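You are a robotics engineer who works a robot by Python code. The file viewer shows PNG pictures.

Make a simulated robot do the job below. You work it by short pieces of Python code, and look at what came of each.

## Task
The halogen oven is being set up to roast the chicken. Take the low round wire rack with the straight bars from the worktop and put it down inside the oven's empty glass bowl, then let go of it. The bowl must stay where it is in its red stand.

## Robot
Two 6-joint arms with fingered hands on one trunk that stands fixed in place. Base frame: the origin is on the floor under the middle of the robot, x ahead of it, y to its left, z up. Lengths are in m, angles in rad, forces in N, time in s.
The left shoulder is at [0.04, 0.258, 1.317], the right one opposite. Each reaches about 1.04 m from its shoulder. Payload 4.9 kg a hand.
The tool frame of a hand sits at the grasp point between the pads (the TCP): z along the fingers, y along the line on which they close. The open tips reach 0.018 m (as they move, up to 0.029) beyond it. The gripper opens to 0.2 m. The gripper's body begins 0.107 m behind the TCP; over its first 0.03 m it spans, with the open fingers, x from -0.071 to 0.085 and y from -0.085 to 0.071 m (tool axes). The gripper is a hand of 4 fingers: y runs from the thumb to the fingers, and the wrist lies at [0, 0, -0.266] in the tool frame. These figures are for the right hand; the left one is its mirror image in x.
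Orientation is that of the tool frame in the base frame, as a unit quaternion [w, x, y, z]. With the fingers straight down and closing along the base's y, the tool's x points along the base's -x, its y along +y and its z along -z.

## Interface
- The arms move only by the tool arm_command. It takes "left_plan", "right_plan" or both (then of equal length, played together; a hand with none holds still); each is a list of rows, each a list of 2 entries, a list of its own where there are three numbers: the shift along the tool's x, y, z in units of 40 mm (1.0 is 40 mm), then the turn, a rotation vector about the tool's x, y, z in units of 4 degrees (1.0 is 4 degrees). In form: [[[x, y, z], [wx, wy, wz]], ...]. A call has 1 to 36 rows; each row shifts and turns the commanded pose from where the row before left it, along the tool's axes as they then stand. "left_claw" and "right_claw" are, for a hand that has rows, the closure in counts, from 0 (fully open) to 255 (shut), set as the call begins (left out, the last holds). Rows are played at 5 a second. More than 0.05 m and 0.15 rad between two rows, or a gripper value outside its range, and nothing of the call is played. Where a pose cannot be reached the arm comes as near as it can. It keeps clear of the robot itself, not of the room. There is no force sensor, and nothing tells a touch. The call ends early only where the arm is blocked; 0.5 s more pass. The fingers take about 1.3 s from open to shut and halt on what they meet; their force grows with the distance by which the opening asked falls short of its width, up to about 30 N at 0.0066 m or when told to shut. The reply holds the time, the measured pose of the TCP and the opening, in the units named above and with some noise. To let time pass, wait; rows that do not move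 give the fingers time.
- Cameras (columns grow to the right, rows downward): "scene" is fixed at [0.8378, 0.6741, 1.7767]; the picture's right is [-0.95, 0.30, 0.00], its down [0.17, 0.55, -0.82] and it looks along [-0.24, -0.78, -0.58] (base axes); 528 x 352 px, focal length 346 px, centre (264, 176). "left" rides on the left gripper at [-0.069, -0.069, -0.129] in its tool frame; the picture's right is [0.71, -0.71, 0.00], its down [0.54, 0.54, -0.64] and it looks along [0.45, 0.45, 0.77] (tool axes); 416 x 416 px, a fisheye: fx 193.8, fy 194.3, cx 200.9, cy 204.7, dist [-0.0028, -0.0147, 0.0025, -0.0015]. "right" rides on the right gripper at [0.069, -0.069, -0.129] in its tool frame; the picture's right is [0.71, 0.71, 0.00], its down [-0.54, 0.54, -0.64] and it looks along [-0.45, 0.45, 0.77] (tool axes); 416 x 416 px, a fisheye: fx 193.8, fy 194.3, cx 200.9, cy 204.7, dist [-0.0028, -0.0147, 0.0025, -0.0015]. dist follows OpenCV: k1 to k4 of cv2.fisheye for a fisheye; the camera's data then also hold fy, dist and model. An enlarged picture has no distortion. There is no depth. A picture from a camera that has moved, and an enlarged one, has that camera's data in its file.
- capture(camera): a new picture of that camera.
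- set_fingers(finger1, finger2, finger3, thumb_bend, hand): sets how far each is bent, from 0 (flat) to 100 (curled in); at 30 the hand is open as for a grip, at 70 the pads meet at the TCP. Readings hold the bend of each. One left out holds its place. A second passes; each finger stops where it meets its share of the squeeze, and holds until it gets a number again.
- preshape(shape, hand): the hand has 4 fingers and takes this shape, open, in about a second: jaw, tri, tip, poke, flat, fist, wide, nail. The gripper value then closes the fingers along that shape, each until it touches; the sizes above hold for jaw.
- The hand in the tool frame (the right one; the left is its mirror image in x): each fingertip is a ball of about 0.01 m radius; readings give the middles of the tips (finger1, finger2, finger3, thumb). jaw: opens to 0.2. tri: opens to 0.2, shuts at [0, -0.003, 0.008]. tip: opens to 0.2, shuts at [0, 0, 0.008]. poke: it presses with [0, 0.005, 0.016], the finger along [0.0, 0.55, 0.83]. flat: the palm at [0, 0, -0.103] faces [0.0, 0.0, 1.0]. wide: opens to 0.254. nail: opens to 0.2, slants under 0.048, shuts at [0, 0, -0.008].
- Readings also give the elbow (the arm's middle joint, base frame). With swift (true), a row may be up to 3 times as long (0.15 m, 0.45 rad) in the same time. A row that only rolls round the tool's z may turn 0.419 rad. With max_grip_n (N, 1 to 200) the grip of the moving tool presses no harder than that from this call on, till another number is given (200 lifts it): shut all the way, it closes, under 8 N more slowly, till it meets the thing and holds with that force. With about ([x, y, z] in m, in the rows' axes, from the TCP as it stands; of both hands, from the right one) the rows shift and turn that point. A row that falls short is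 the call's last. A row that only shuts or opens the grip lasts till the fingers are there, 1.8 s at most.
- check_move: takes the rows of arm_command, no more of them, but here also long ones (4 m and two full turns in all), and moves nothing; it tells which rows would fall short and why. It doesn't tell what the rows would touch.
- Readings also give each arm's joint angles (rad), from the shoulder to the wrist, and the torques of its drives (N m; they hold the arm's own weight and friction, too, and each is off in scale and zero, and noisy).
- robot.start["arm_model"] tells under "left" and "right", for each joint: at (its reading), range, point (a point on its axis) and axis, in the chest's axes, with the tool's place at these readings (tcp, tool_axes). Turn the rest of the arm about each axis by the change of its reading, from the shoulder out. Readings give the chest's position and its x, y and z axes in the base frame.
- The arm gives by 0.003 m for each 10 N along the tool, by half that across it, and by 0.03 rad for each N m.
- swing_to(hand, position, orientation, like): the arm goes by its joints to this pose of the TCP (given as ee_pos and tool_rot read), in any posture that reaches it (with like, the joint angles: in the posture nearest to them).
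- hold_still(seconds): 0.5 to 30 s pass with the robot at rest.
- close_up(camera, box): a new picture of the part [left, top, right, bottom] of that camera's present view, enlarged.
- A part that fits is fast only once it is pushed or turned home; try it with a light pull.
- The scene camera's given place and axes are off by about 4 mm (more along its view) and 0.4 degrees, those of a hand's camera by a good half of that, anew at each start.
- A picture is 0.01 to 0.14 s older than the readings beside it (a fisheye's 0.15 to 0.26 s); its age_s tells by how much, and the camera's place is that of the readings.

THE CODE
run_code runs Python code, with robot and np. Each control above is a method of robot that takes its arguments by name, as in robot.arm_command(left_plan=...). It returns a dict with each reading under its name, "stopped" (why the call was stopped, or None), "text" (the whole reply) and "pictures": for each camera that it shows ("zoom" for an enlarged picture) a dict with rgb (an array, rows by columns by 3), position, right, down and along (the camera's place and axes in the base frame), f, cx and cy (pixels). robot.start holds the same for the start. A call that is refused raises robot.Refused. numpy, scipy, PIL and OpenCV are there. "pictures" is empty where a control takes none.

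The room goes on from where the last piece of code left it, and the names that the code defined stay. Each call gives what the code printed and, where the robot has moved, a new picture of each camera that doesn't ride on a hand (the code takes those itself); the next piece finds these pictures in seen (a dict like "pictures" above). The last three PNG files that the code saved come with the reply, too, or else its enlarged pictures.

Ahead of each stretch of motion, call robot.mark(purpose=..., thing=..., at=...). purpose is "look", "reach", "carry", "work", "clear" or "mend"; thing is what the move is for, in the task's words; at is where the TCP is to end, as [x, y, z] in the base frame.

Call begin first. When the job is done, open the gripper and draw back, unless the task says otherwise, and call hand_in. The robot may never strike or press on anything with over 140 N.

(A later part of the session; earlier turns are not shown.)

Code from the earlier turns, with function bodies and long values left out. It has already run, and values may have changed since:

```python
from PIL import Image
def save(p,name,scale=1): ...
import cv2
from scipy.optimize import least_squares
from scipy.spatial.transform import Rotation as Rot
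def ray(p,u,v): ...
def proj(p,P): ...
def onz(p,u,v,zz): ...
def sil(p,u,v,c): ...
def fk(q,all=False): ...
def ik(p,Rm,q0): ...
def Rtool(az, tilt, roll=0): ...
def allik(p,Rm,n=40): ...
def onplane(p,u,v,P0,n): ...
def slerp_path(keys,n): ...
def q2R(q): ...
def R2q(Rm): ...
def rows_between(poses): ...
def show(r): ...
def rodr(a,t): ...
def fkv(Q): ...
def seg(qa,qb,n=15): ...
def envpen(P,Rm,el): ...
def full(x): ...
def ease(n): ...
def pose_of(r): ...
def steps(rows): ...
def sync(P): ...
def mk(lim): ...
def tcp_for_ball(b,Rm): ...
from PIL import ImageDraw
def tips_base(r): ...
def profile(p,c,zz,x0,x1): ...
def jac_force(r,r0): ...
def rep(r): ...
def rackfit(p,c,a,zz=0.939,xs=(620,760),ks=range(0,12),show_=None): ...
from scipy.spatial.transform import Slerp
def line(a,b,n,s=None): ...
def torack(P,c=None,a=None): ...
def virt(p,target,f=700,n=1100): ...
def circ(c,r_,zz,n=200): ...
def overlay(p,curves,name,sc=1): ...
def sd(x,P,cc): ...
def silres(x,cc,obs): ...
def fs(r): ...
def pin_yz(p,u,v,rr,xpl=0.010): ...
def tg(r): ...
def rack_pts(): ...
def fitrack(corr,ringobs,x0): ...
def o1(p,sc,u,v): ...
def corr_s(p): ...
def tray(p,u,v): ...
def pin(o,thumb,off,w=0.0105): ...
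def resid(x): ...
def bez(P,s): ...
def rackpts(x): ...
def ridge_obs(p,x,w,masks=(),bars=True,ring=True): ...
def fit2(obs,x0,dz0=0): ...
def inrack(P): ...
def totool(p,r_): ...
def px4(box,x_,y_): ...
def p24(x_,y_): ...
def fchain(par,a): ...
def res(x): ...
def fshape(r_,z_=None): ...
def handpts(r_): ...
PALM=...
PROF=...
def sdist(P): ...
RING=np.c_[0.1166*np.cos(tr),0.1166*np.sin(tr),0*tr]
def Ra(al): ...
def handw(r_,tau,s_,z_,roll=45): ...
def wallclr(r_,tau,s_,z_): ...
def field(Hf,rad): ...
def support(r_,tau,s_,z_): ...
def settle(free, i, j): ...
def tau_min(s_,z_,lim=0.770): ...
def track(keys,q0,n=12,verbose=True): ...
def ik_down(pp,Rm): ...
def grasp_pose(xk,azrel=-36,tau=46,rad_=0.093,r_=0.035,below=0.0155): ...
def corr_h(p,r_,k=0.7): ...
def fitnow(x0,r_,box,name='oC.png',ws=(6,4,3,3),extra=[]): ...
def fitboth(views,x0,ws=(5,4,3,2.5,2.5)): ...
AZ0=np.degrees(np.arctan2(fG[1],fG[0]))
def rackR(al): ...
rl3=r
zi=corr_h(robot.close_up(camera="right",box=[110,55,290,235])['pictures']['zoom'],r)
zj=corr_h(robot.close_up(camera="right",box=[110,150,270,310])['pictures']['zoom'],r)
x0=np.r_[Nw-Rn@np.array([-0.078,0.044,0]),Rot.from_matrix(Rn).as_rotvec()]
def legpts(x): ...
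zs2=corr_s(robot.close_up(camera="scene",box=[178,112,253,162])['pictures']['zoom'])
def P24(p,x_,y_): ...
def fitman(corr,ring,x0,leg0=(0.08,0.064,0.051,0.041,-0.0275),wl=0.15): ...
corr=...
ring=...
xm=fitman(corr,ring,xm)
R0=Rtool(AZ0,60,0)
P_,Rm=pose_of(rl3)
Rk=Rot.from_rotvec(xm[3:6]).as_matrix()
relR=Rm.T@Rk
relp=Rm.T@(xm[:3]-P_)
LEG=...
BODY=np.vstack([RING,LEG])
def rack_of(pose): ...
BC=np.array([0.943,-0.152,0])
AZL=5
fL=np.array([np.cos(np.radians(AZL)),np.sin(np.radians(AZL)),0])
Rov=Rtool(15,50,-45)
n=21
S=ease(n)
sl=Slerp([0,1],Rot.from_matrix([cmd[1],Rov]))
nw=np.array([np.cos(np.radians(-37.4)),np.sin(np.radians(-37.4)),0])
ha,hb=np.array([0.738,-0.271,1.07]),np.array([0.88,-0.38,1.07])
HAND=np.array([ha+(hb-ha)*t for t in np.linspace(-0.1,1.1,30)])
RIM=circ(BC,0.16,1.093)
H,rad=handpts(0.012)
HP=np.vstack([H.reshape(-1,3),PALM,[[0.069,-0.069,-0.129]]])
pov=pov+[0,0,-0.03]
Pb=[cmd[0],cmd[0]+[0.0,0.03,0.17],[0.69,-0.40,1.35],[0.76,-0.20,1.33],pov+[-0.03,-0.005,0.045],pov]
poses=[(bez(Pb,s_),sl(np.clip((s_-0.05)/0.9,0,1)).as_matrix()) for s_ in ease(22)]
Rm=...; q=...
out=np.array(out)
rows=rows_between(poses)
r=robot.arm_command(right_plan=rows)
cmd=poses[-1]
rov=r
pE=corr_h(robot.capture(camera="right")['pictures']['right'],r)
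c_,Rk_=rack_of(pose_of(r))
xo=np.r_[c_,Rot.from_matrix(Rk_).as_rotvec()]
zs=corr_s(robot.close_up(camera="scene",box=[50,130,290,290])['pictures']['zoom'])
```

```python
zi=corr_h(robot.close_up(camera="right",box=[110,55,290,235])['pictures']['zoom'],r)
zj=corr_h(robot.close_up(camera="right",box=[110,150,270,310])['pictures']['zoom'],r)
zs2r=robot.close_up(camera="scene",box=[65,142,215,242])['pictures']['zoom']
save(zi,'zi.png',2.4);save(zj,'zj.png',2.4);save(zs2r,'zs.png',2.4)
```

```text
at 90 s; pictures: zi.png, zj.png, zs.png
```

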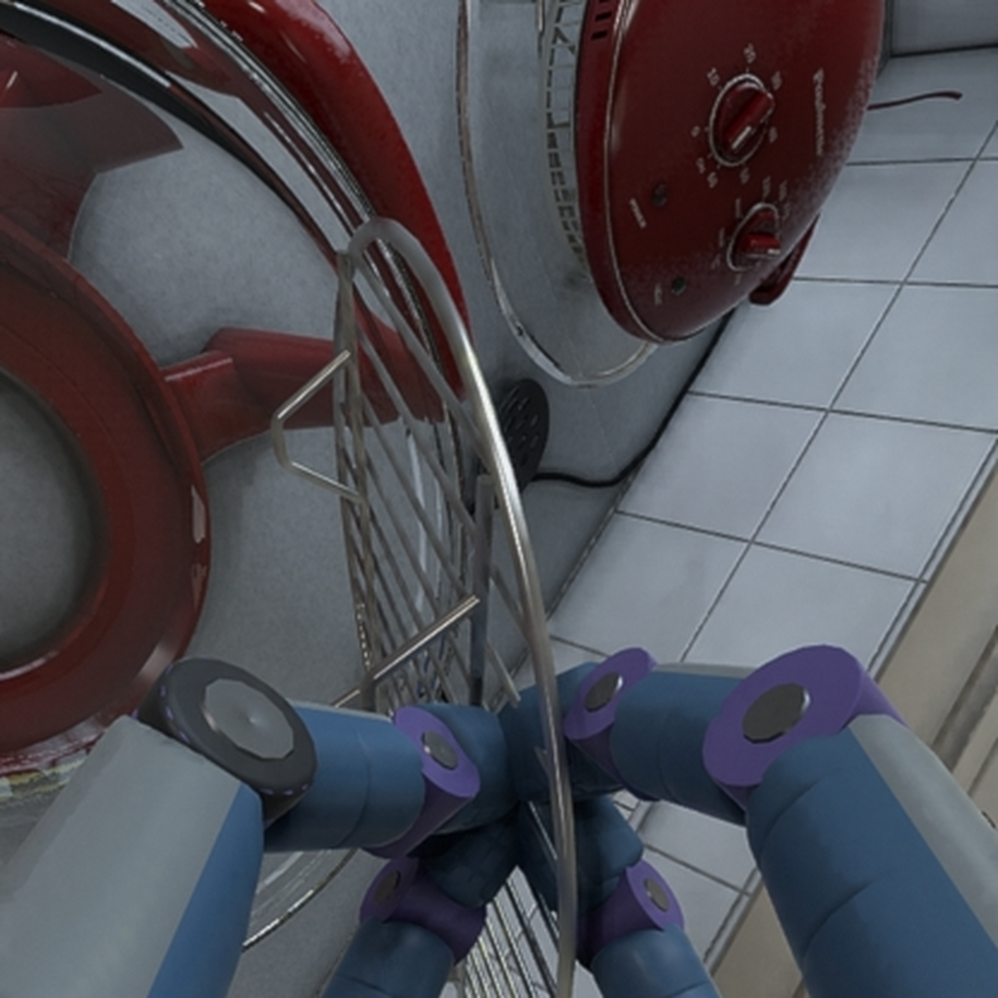

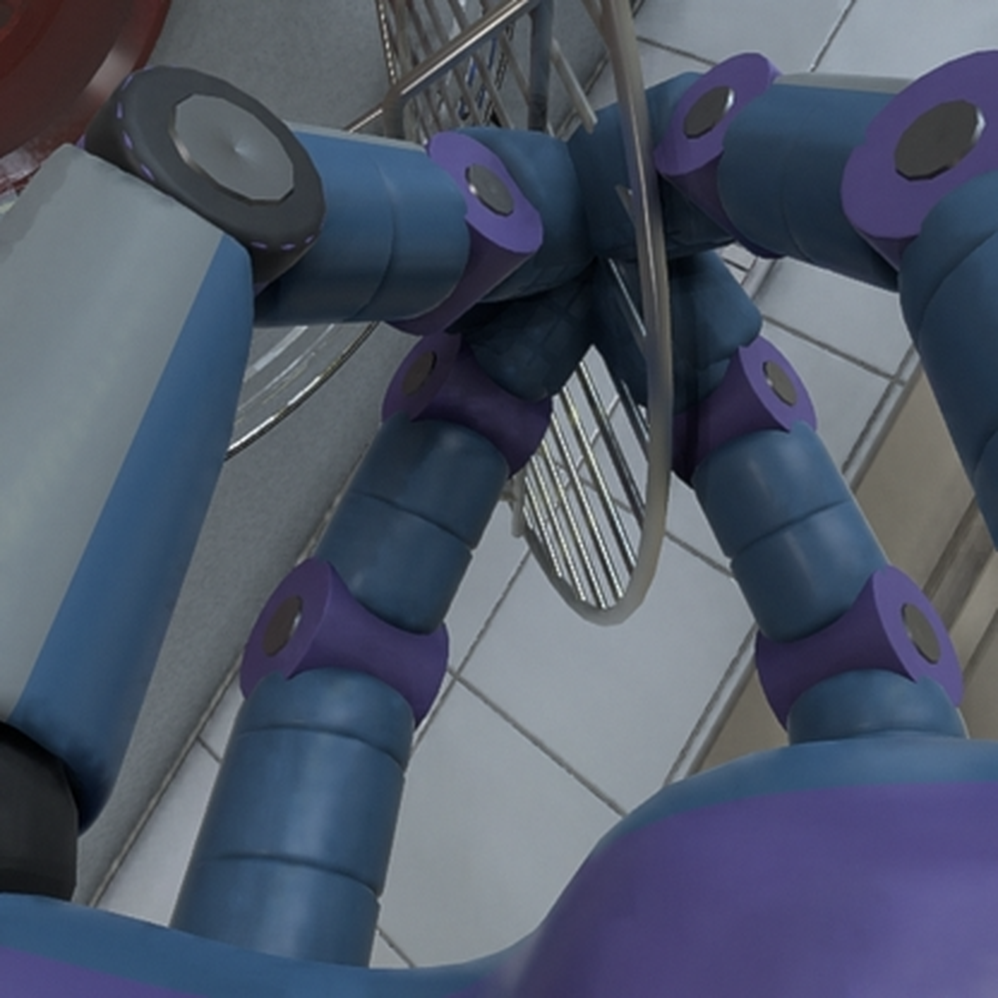

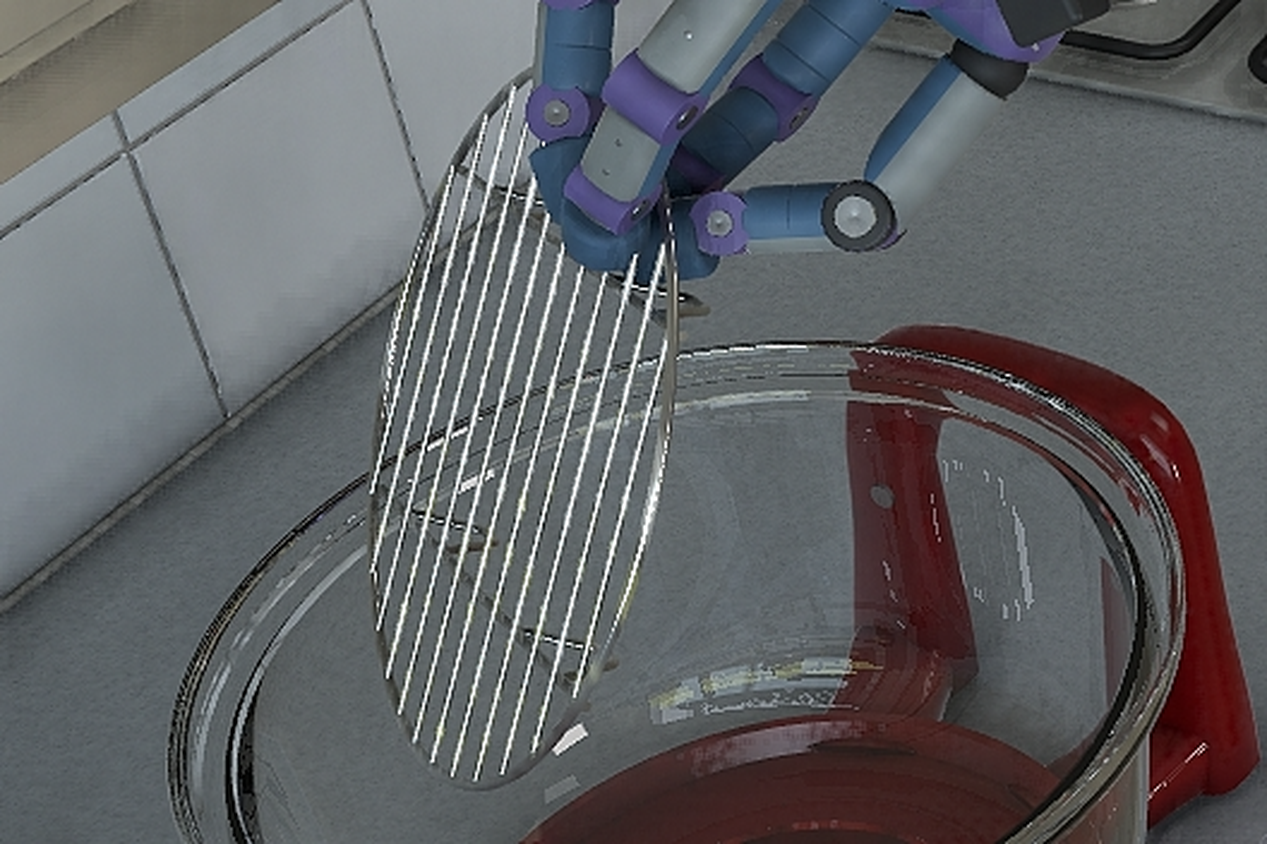

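```python
LG=(0.0777,0.0624,0.0501,0.0364,-0.0252)
corr=[(lambda L:(0.058,0.101,-0.003),P24(zi,343,254),1),(lambda L:(0.058,L[0],-0.003),P24(zi,348,354),1),(lambda L:(0.058,L[1],L[4]),P24(zi,277,420),1),(lambda L:(0.058,L[2],L[4]),P24(zi,284,462),1),(lambda L:(0.058,L[3],-0.003),P24(zi,357,499),1),
(lambda L:(-0.058,0.101,-0.003),P24(zi,485,480),1),(lambda L:(-0.058,L[0],-0.003),P24(zi,477,600),1),(lambda L:(-0.058,L[1],L[4]),P24(zi,369,679),1)]
ring=[(P24(zi,*a),1) for a in [(381,228),(420,260),(460,342),(492,430),(520,525),(540,650),(558,780),(567,900)]]+[(P24(zj,*a),1) for a in [(657,300),(660,470),(645,570),(603,617),(555,578)]]
xn=fitman(corr,ring,xo,LG,1.0);print(xn.round(4))
Rk=Rot.from_rotvec(xn[3:6]).as_matrix();print('normal',Rk[:,2].round(3),'slant',np.degrees(np.arccos(Rk[2,2])).round(1),'dip az',np.degrees(np.arctan2(Rk[1,2],Rk[0,2])).round(1))
print('tips in rack',((tips_base(r)-xn[:3])@Rk).round(4), 'centre-pinch',xn[:3]-pose_of(r)[0])
overlay(zi,[(rackpts(xn[:6]),'red')],'zi.png',2.4);overlay(zs2r,[(rackpts(xn[:6])[::2],'red'),(tips_base(r),'lime'),(circ(BC,0.17,1.088),'lime')],'zs.png',2.4)
zb=corr_h(robot.close_up(camera="right",box=[0,30,225,255])['pictures']['zoom'],r)
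overlay(zb,[(circ(BC,0.17,1.088),'lime'),(circ(BC,0.147,1.085),'yellow')],'zb.png',2.4)
```

```text
res 0.0008 0.0002
[ 0.9803 -0.1532  1.1989 -0.0212  1.0596  0.4565  0.0777  0.0624  0.0502
  0.0365 -0.0252]
normal [0.835 0.233 0.498] slant 60.1 dip az 15.6
tips in rack [[-0.0794  0.0537  0.0022]
 [-0.0853  0.0399  0.0026]
 [-0.0792  0.0395 -0.0077]
 [-0.0763  0.0478 -0.0107]] centre-pinch [ 0.0534 -0.0077 -0.0756]
at 90 s; pictures: zi.png, zs.png, zb.png
```

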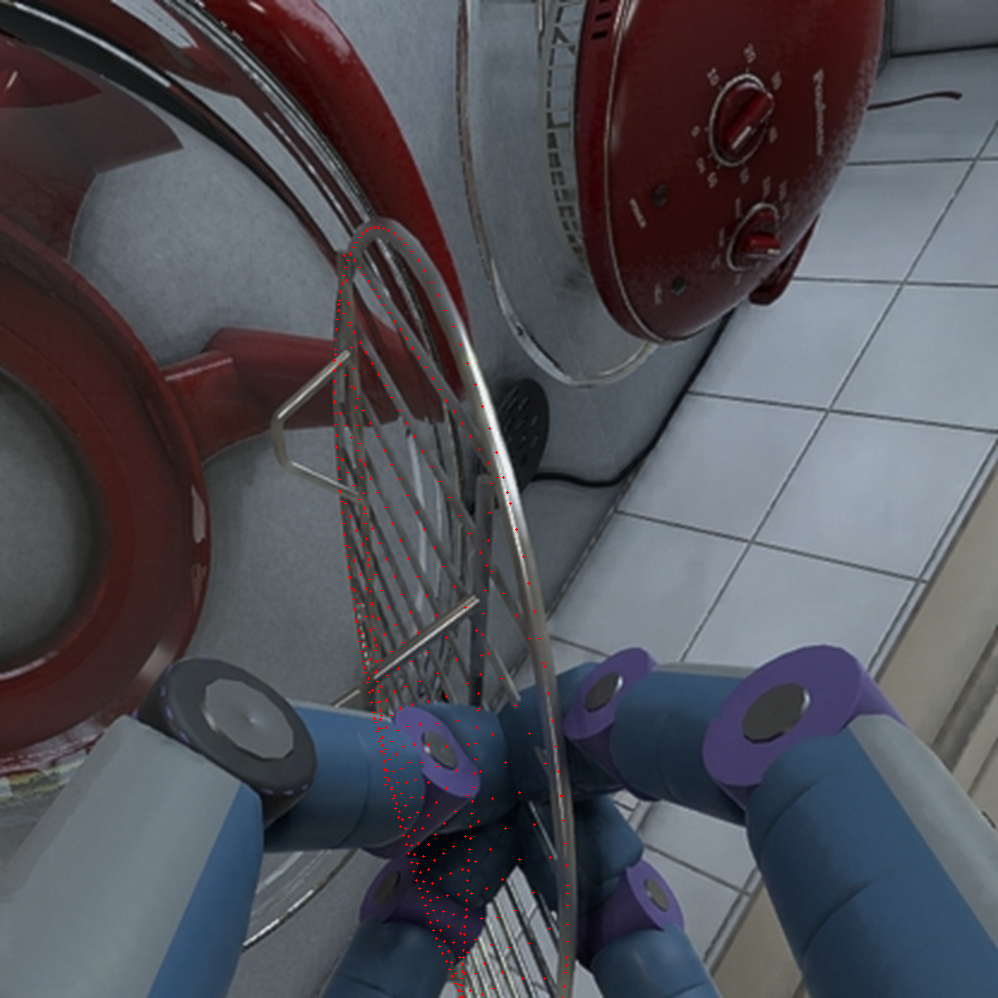

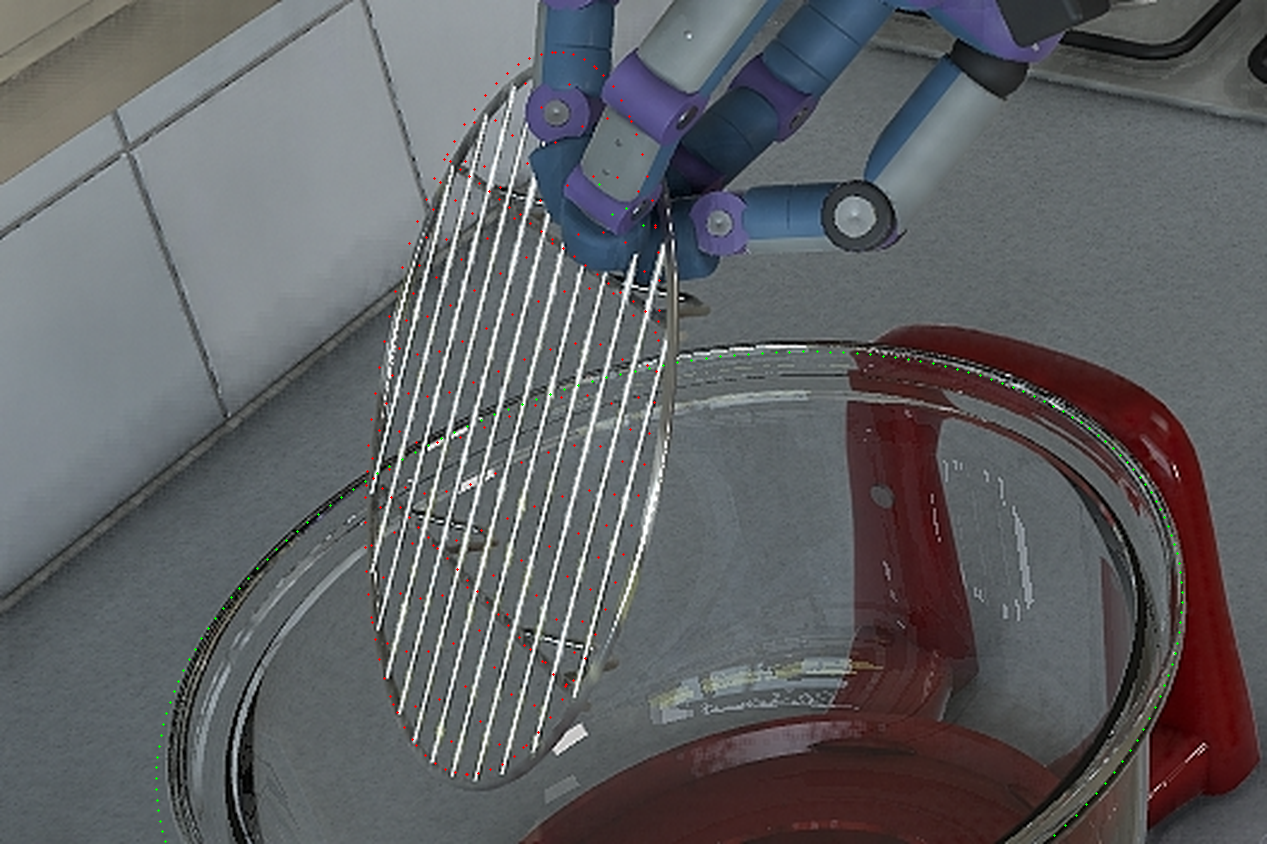

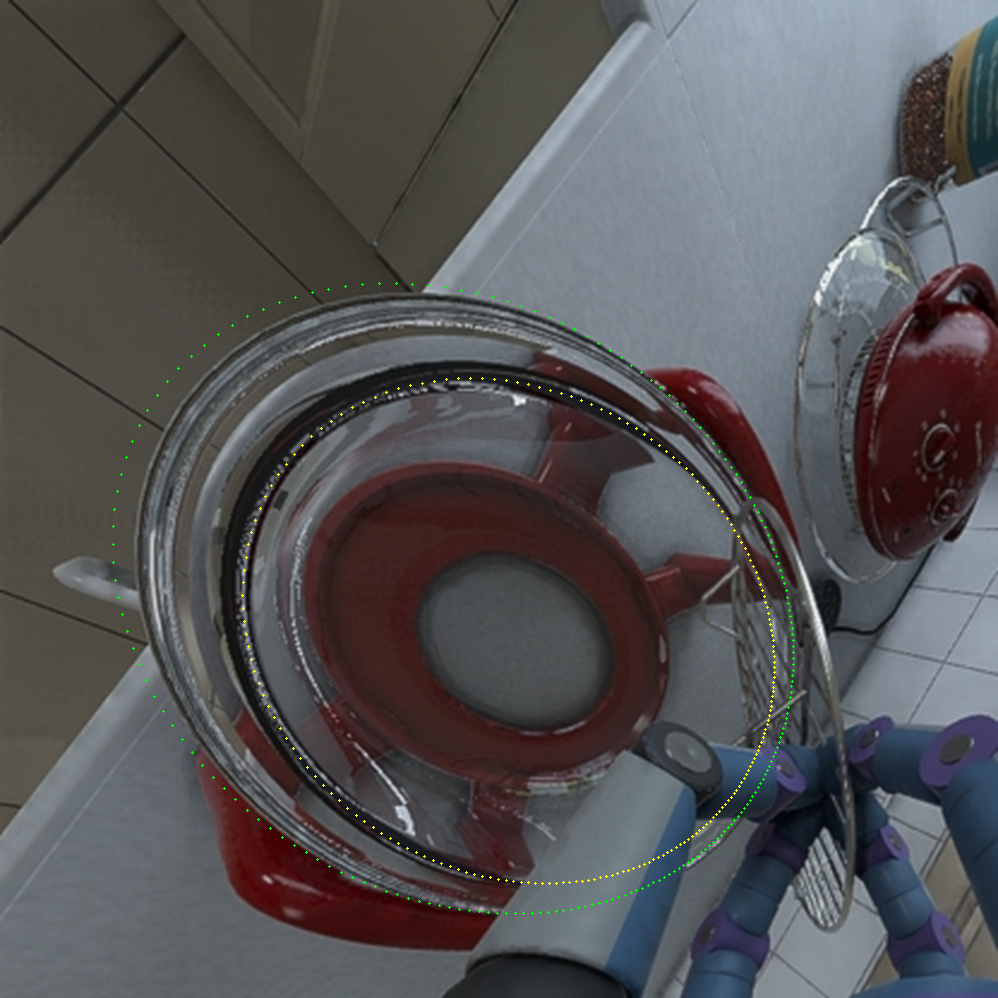

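```python
rimpts=[(137,560),(141,500),(163,430),(200,378),(250,338),(320,305),(410,293),(490,303),(570,330),(640,372),(700,428),(745,490),(147,630),(175,705),(215,770),(275,830),(350,880),(430,905),(490,913),(700,857),(735,815)]
for zz in (1.08,1.085,1.09,1.095):
    Q=np.array([onz(*P24(zb,*a),zz) for a in rimpts])[:,:2]
    s=least_squares(lambda x:np.linalg.norm(Q-x[:2],axis=1)-x[2],[0.943,-0.152,0.17],loss='soft_l1',f_scale=0.001);print(zz,s.x.round(4),np.abs(s.fun).max().round(4))
def topview(p,zz,c=BC,half=0.2,N=1000):
    g=np.linspace(-half,half,N);X,Y=np.meshgrid(g,g);P=np.c_[c[0]-Y.ravel(),c[1]-X.ravel(),np.full(N*N,zz)]
    uv=proj(p,P).astype(np.float32);return cv2.remap(p['rgb'],uv[:,0].reshape(N,N),uv[:,1].reshape(N,N),cv2.INTER_CUBIC)
I=Image.fromarray(topview(zb,1.088));d=ImageDraw.Draw(I)
for rr_,col in ((0.17,'lime'),(0.147,'yellow')): d.ellipse([500-rr_*2500,500-rr_*2500,500+rr_*2500,500+rr_*2500],outline=col)
I.save('top.png')
I=Image.fromarray(topview(zb,0.925));d=ImageDraw.Draw(I)
for rr_,col in ((0.075,'lime'),(0.125,'yellow')): d.ellipse([500-rr_*2500,500-rr_*2500,500+rr_*2500,500+rr_*2500],outline=col)
I.save('top2.png')
```

```text
1.08 [ 0.9497 -0.1562  0.1755] 0.0092
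1.085 [ 0.9471 -0.1548  0.1723] 0.009
1.09 [ 0.9446 -0.1533  0.1692] 0.0088
1.095 [ 0.942  -0.1519  0.166 ] 0.0087
at 90 s; pictures: top.png, top2.png
```

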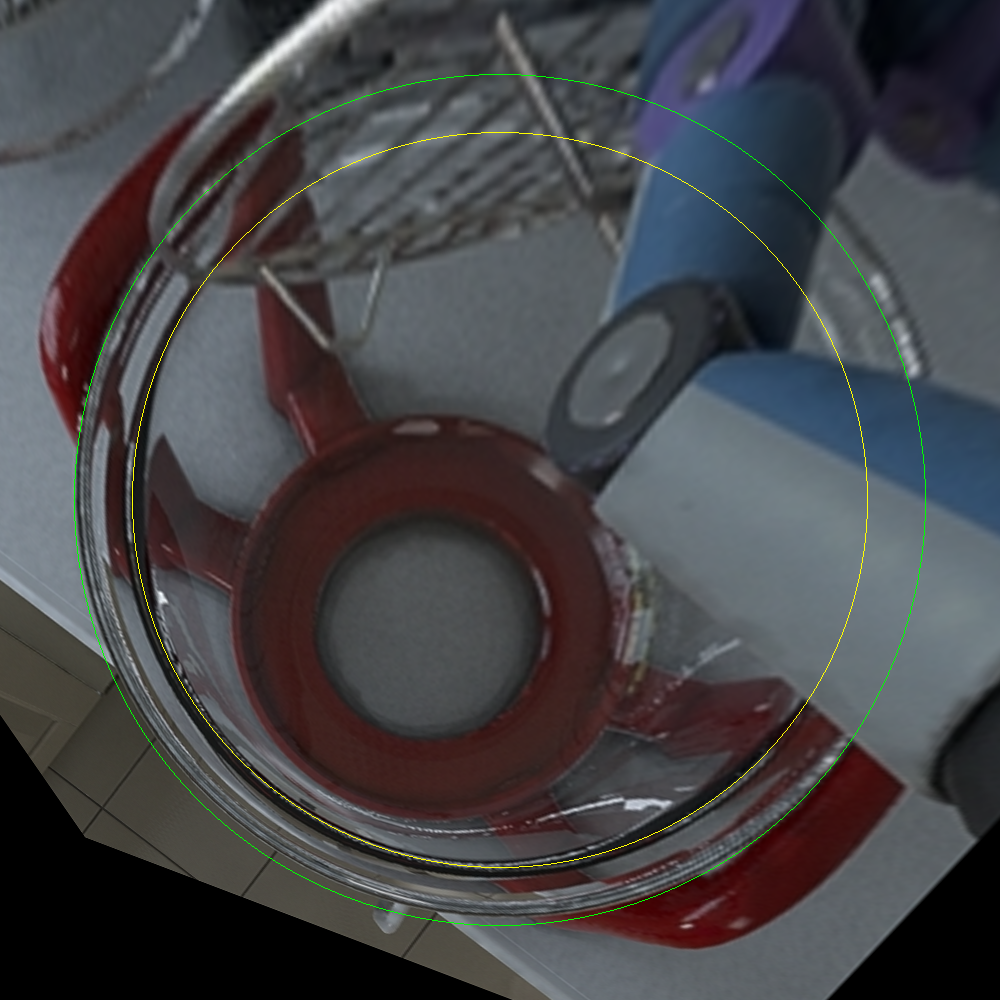

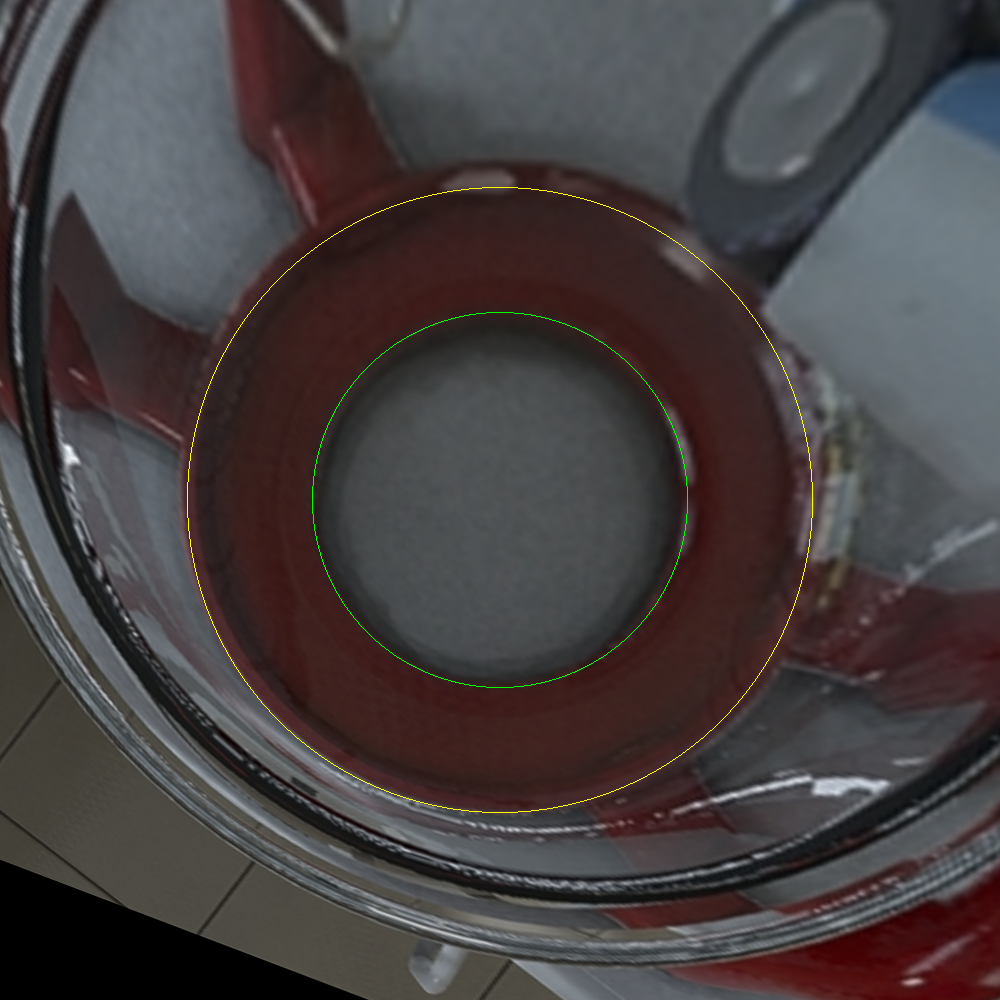

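```python
BC=np.array([0.9455,-0.1535,0]);DSH=0.9115;AZL=6.5
RL=Rot.from_euler('z',AZL,degrees=True).as_matrix();fL,lL=RL[:,0],RL[:,1]
P_,Rm=pose_of(rov);Rk=Rot.from_rotvec(xn[3:6]).as_matrix();relR=Rm.T@Rk
Nt=np.array([0,0,0.002]);Nk=Rk.T@(P_+Rm@Nt-xn[:3]);print('nest in rack',Nk, 'rel angle',np.degrees(np.arcsin(relR[2,2])))
LATt=np.array([1,-1,0])/np.sqrt(2)   # tool's left
psi=180-3-np.degrees(np.arctan2(Nk[1],Nk[0]))
def layR(al): return RL@Ra(al)@Rot.from_euler('z',psi,degrees=True).as_matrix()
def lay(al,ufar,theta,dz=0):
    Rn=layR(al);c=BC+fL*(ufar-0.1166*np.cos(np.radians(al)));c[2]=0
    B=BODY@Rn.T+c-BC;c[2]=(np.interp(np.hypot(B[:,0],B[:,1])+0.001,PROF[:,0],PROF[:,1])+0.0017-B[:,2]).max()+dz
    Rt=Rn@relR.T@Rot.from_rotvec(LATt*np.radians(theta)).as_matrix()
    return (c+Rn@Nk-Rt@Nt,Rt),c,Rn
CAM=np.array([0.069,-0.069,-0.129])
def clear(pose,r_,zt=None):
    H,rad=handpts(r_);Hw=H@pose[1].T+pose[0]-BC;w=pose[0]-0.266*pose[1][:,2]
    return [round(float((sdist(Hw[i])-rad).min()),4) for i in range(4)],round(sdist(PALM@pose[1].T+pose[0]-BC).min(),3),round(sdist((pose[1]@CAM+pose[0]-BC)[None])[0]-0.022,3),round(np.linalg.norm(w-[0.04,-0.258,1.317]),3)
for al,uf,th in [(60,0.088,0),(55,0.092,12),(50,0.094,24),(46,0.096,33),(43,0.097,40),(40,0.098,43)]:
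    pose,c,Rn=lay(al,uf,th);B=BODY@Rn.T+c-BC
    print(al,(RL.T@(pose[0]-BC)).round(3),'uc',(RL.T@(c-BC)).round(3),'tau',np.degrees(np.arccos(-pose[1][2,2])).round(1),'rel',np.degrees(np.arcsin(pose[1][:,2]@Rn[:,2])).round(1),clear(pose,0.014),clear(pose,0.035)[0],ik_down(*pose) is not None)
```

```text
nest in rack [-0.0808  0.0415 -0.0045] rel angle 20.141215350705433
60 [-0.021  0.004  1.11 ] uc [ 0.03  -0.     1.032] tau 51.1 rel 20.1 ([0.118, 0.1073, 0.0366, 0.0454], np.float64(0.033), np.float64(0.092), np.float64(0.691)) [0.1147, 0.1073, 0.0306, 0.0362] True
55 [-0.032  0.004  1.101] uc [0.025 0.    1.028] tau 44.3 rel 8.1 ([0.1088, 0.103, 0.0336, 0.0402], np.float64(0.038), np.float64(0.093), np.float64(0.702)) [0.1068, 0.1025, 0.0249, 0.0271] True
50 [-0.044  0.004  1.09 ] uc [ 0.019 -0.     1.022] tau 37.4 rel -3.9 ([0.0976, 0.0967, 0.0276, 0.0317], np.float64(0.042), np.float64(0.091), np.float64(0.715)) [0.0966, 0.0966, 0.016, 0.0168] True
46 [-0.052  0.004  1.08 ] uc [0.015 0.    1.017] tau 32.4 rel -12.9 ([0.0891, 0.0913, 0.0221, 0.0238], np.float64(0.042), np.float64(0.088), np.float64(0.726)) [0.0886, 0.0915, 0.0092, 0.0087] True
43 [-0.059  0.004  1.073] uc [ 0.012 -0.     1.012] tau 28.5 rel -19.9 ([0.0829, 0.087, 0.0178, 0.0177], np.float64(0.042), np.float64(0.084), np.float64(0.736)) [0.0828, 0.0877, 0.0043, 0.0027] True
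40 [-0.065  0.004  1.065] uc [0.009 0.    1.008] tau 28.4 rel -22.9 ([0.0758, 0.0799, 0.0091, 0.0089], np.float64(0.034), np.float64(0.075), np.float64(0.73)) [0.0766, 0.0821, -0.0025, -0.0067] True
at 90 s; pictures: none, as the robot has not moved
```

```python
A0=lay(60,0.088,0,0.014)[0]
seg1=line(cmd,A0,9,np.array([0,0.04,0.13,0.26,0.41,0.57,0.72,0.84,0.93,1.0]))
seg2=[lay(al,uf,th,dz)[0] for al,uf,th,dz in [(59.2,0.089,2,0.007),(58,0.090,5,0.002),(56,0.0915,10,0),(53.5,0.093,16,0),(51,0.0945,22,0),(48.5,0.096,27.5,0),(46.5,0.097,32,0),(45,0.0975,35.5,0),(44.2,0.098,37.3,0),(44,0.098,38,0)]]
poses=seg1+seg2;relp=Nt-relR@Nk
for pose in seg1:
    c_,Rk_=rack_of(pose);print(pose[0].round(3),sdist(BODY@Rk_.T+c_-BC).min().round(3),clear(pose,0.014))
rows=rows_between(poses);print(steps(rows),robot.check_move(right_plan=rows)['text'])
robot.mark(purpose="carry",thing="low round wire rack",at=poses[-1][0].round(3).tolist())
r=robot.arm_command(right_plan=rows);cmd=poses[-1];show(r);rlay=r
print('pose error',(pose_of(r)[0]-cmd[0]).round(4))
_,c_,Rn=lay(44,0.098,38);xp=np.r_[c_,Rot.from_matrix(Rn).as_rotvec()]
pF=corr_h(robot.capture(camera="right")['pictures']['right'],r)
overlay(pF,[(rackpts(xp)[::2],'red'),(circ(BC,0.147,1.085),'yellow')],'pF.png',2.4)
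zs=robot.close_up(camera="scene",box=[60,160,255,290])['pictures']['zoom']
overlay(zs,[(rackpts(xp)[::3],'red')],'zs.png',2.4)
```

```text
[ 0.927 -0.146  1.275] 0.047 ([0.2146, 0.2255, 0.1838, 0.18], np.float64(0.2), np.float64(0.243), np.float64(0.705))
[ 0.927 -0.146  1.269] 0.044 ([0.2098, 0.2207, 0.1778, 0.1745], np.float64(0.194), np.float64(0.237), np.float64(0.703))
[ 0.927 -0.147  1.255] 0.037 ([0.1994, 0.2102, 0.1646, 0.1621], np.float64(0.18), np.float64(0.225), np.float64(0.701))
[ 0.926 -0.147  1.236] 0.03 ([0.185, 0.1955, 0.1457, 0.1446], np.float64(0.16), np.float64(0.207), np.float64(0.698))
[ 0.926 -0.148  1.213] 0.024 ([0.1695, 0.1797, 0.1246, 0.1247], np.float64(0.137), np.float64(0.187), np.float64(0.695))
[ 0.925 -0.149  1.189] 0.021 ([0.1547, 0.1643, 0.1031, 0.1044], np.float64(0.113), np.float64(0.165), np.float64(0.692))
[ 0.925 -0.15   1.166] 0.02 ([0.1428, 0.1493, 0.084, 0.0866], np.float64(0.09), np.float64(0.144), np.float64(0.691))
[ 0.925 -0.151  1.148] 0.019 ([0.1341, 0.1362, 0.0685, 0.0735], np.float64(0.071), np.float64(0.128), np.float64(0.69))
[ 0.924 -0.151  1.135] 0.019 ([0.1286, 0.1254, 0.0568, 0.0637], np.float64(0.057), np.float64(0.115), np.float64(0.69))
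[ 0.924 -0.151  1.124] 0.016 ([0.1243, 0.1172, 0.0477, 0.056], np.float64(0.046), np.float64(0.106), np.float64(0.69))
(np.float64(0.0242), np.float64(0.062)) every row is in reach
right fingertips at the last pose, as now bent (base frame): [[0.894, -0.142, 1.077], [0.898, -0.156, 1.077], [0.888, -0.156, 1.07], [0.883, -0.149, 1.071]]
stopped None
clock 94.0
right_ee_pos [0.8895, -0.1542, 1.0786]
right_tool_rot [0.002, 0.847, 0.463, 0.261]
right_finger_gap 0.0196
right_bend [71.0, 73.0, 73.0, 67.0]
right_fingertips [[0.0134, -0.0039, 0.0029], [0.0011, 0.0057, 0.0011], [-0.0037, -0.0009, 0.0032], [0.0001, -0.0092, 0.0017]]
right_joint angles [1.134, -0.061, 0.0, 0.822, 0.744, -1.78, 1.203]
right_joint torques [31.06, 1.63, 0.0, 9.67, -0.69, 0.47, 0.31]
pose error [-0.0007  0.0012  0.003 ]
at 94 s; pictures: scene, pF.png, zs.png
```

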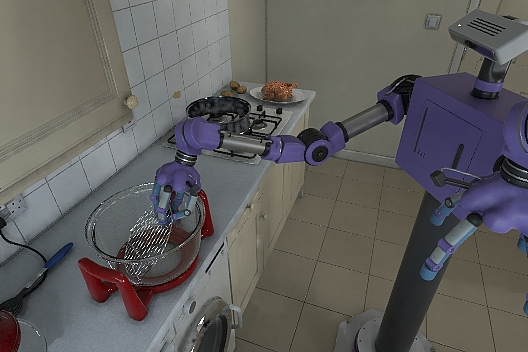

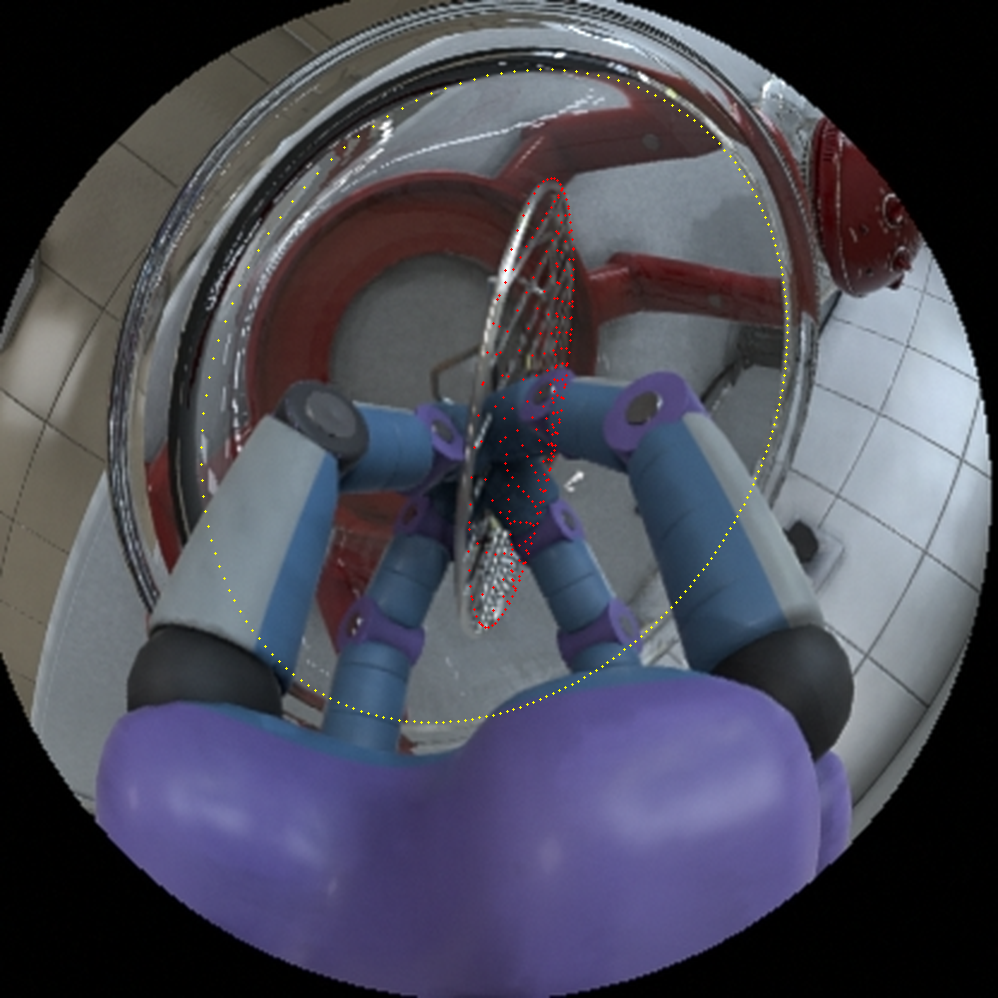

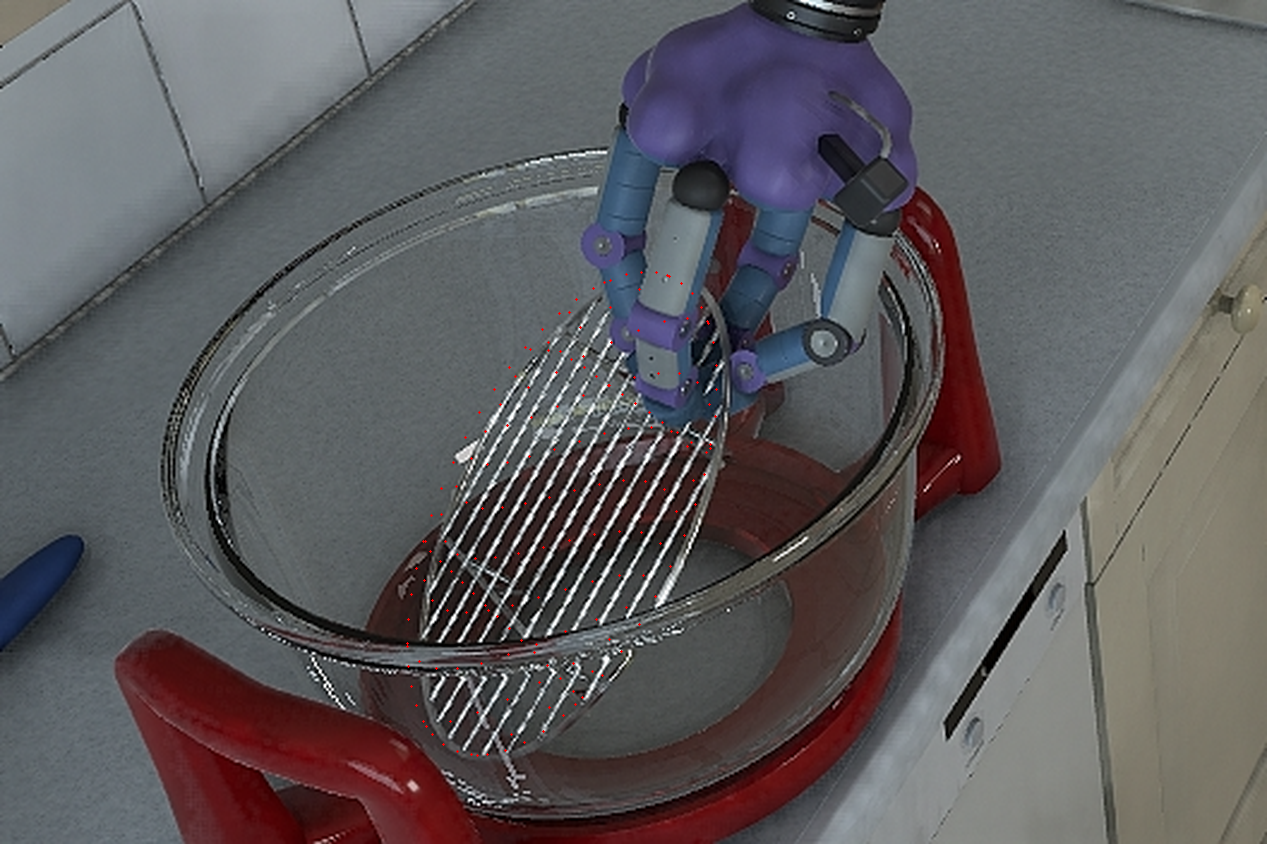

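```python
zi=corr_h(robot.close_up(camera="right",box=[125,55,305,235])['pictures']['zoom'],r)
zj=corr_h(robot.close_up(camera="right",box=[125,150,285,310])['pictures']['zoom'],r)
save(zi,'zi.png',2.4);save(zj,'zj.png',2.4)
I=Image.fromarray(topview(pF,1.088));d=ImageDraw.Draw(I)
I=Image.fromarray(topview(pF,1.088,BC));d=ImageDraw.Draw(I)
for rr_,col in ((0.17,'lime'),(0.147,'yellow')): d.ellipse([500-rr_*2500,500-rr_*2500,500+rr_*2500,500+rr_*2500],outline=col)
I.save('top.png')
```

```text
at 94 s; pictures: zi.png, zj.png, top.png
```

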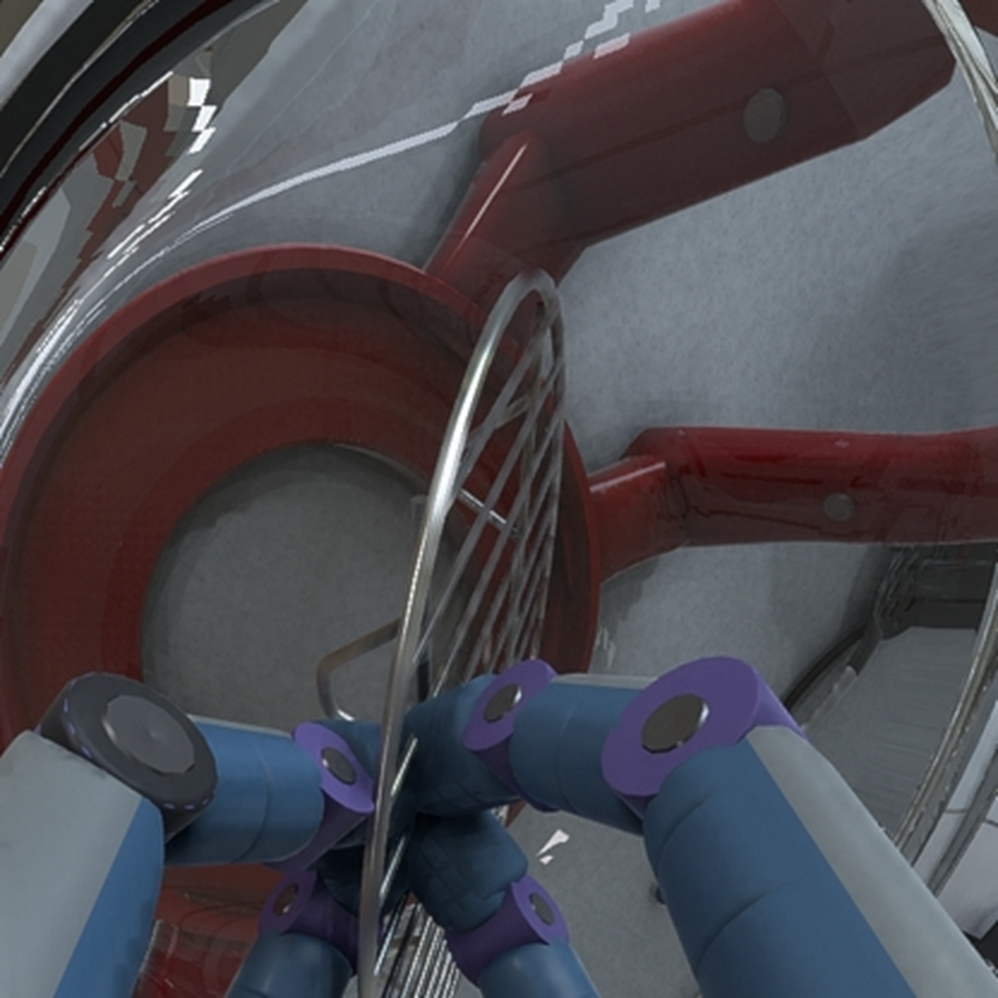

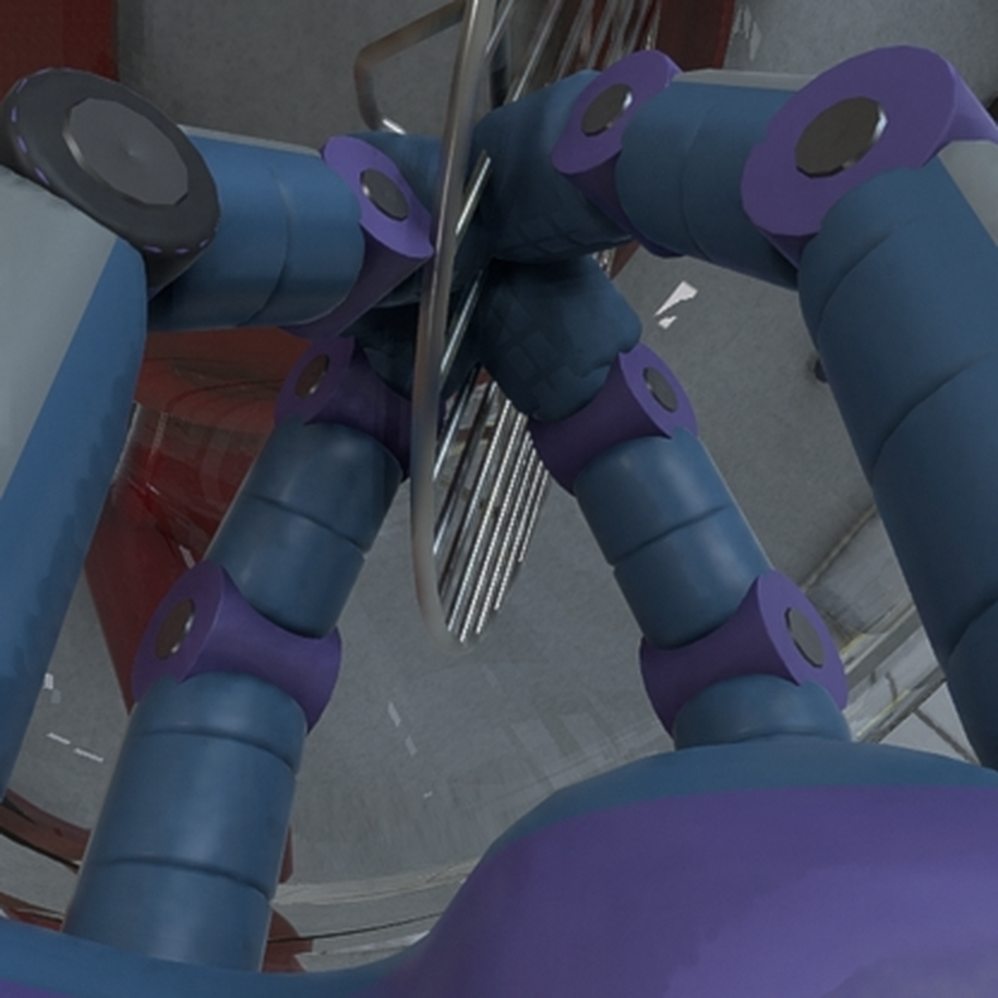

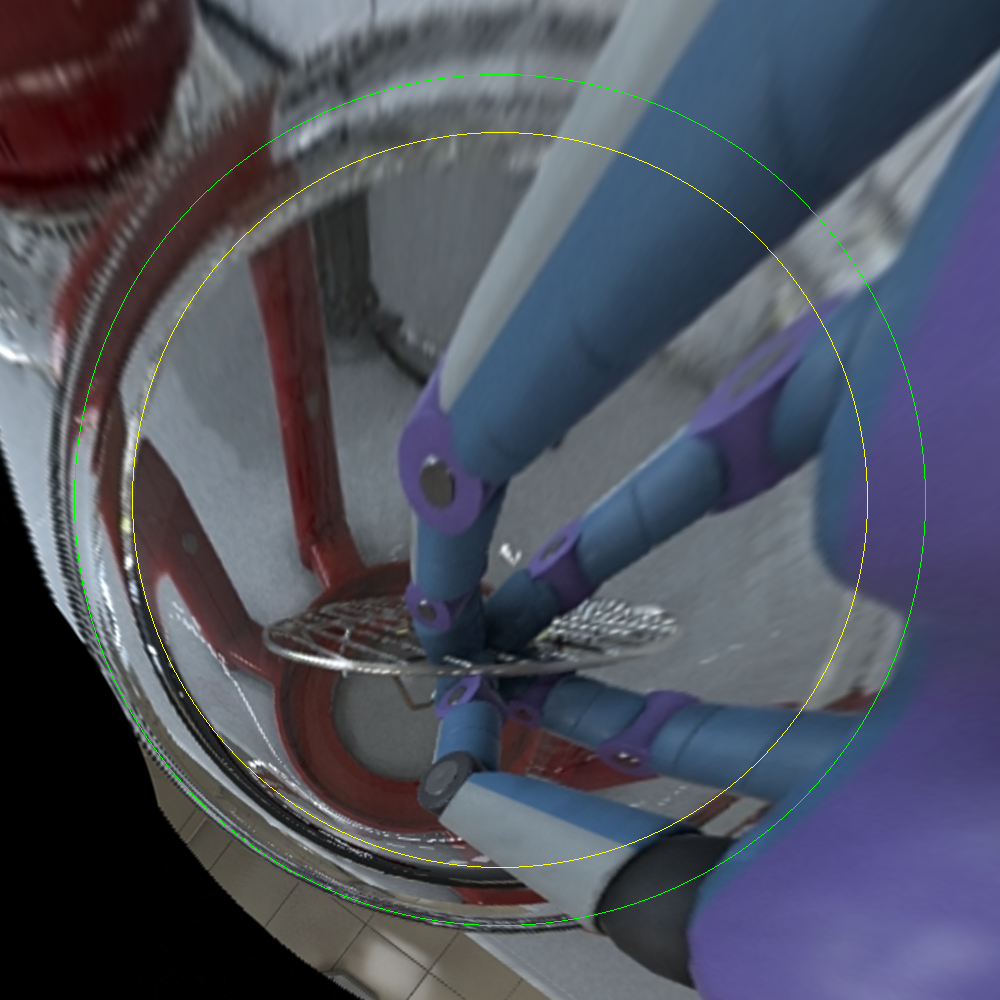

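```python
rim2=[(107,450),(112,370),(135,285),(175,195),(235,120),(310,60),(400,18),(680,33),(745,90),(790,170),(815,280),(818,380),(790,490),(120,540),(148,610)]
obs=[ray(*P24(zb,*a)) for a in rimpts[:-2]]+[ray(*P24(pF,*a)) for a in rim2]
def resb(x):
    t=np.linspace(0,2*np.pi,2881);C=np.c_[x[0]+x[3]*np.cos(t),x[1]+x[3]*np.sin(t),np.full(len(t),x[2])];out=[]
    for o,d in obs:
        W=C-o;D=W-np.outer(W@d,d);i=min(np.linalg.norm(D,axis=1).argmin(),2879);nn=np.cross(d,C[i+1]-C[i]);nn/=np.linalg.norm(nn);out.append(abs(W[i]@nn)-0.004)
    return np.array(out)
s=least_squares(resb,[0.944,-0.153,1.09,0.162],loss='soft_l1',f_scale=0.001,diff_step=1e-4);print(s.x.round(4),s.fun.round(4))
corr=[(lambda L:(-0.058,L[1],L[4]),P24(zi,324,667),1),(lambda L:(-0.058,L[2],L[4]),P24(zi,333,708),1),(lambda L:(0.058,L[3],-0.003),P24(zi,522,534),1)]
ring=[(P24(zi,*a),1) for a in [(533,279),(497,322),(462,415),(437,510),(415,610),(395,725),(378,840),(367,950),(557,330),(556,450),(549,580)]]+[(P24(zj,*a),1) for a in [(440,250),(426,400),(423,520),(433,610),(462,645),(515,585),(540,510)]]
xq=fitman(corr,ring,xp,LG,1.0);print(xq.round(4),xp.round(4))
Rk=Rot.from_rotvec(xq[3:6]).as_matrix();print('slant',np.degrees(np.arccos(Rk[2,2])).round(1),'dip az',np.degrees(np.arctan2(Rk[1,2],Rk[0,2])).round(1),'centre',(RL.T@(xq[:3]-BC)).round(4))
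B=(BODY@Rk.T+xq[:3]-BC);print('lowest',(RL.T@B[B[:,2].argmin()]).round(4),'min clearance',sdist(B).min().round(4),(RL.T@B[sdist(B).argmin()]).round(3))
print('tips in rack',((tips_base(r)-xq[:3])@Rk).round(4))
overlay(zi,[(rackpts(xq[:6]),'red'),(legpts(xq),'yellow')],'zi.png',2.4)
overlay(zs,[(rackpts(xq[:6])[::3],'red')],'zs.png',2.4)
```

```text
[ 0.9402 -0.1513  1.1006  0.1678] [ 0.001   0.0008  0.0003  0.0001  0.0001 -0.0003 -0.0004 -0.0004 -0.0007
 -0.0007  0.      0.0008  0.0011  0.0009  0.0001 -0.0003 -0.0016 -0.0001
  0.0011 -0.0005 -0.0003  0.     -0.0007 -0.0004 -0.      0.0005 -0.0031
 -0.0034 -0.0021 -0.0006 -0.0026  0.0008 -0.0006 -0.0004]
res 0.0011 0.0002
[ 0.9567 -0.1556  1.0151  0.1226  0.772   0.463   0.0777  0.0624  0.0504
  0.0369 -0.0257] [ 0.9595 -0.1519  1.014   0.1193  0.7676  0.5084]
slant 44.4 dip az 4.9 centre [ 0.0109 -0.0034  1.0151]
lowest [ 0.094  -0.0097  0.9336] min clearance 0.003 [ 0.094 -0.01   0.934]
tips in rack [[-0.0751  0.0539  0.0041]
 [-0.0802  0.039   0.003 ]
 [-0.0804  0.0402 -0.0053]
 [-0.0811  0.0491 -0.008 ]]
at 94 s; pictures: zi.png, zs.png
```

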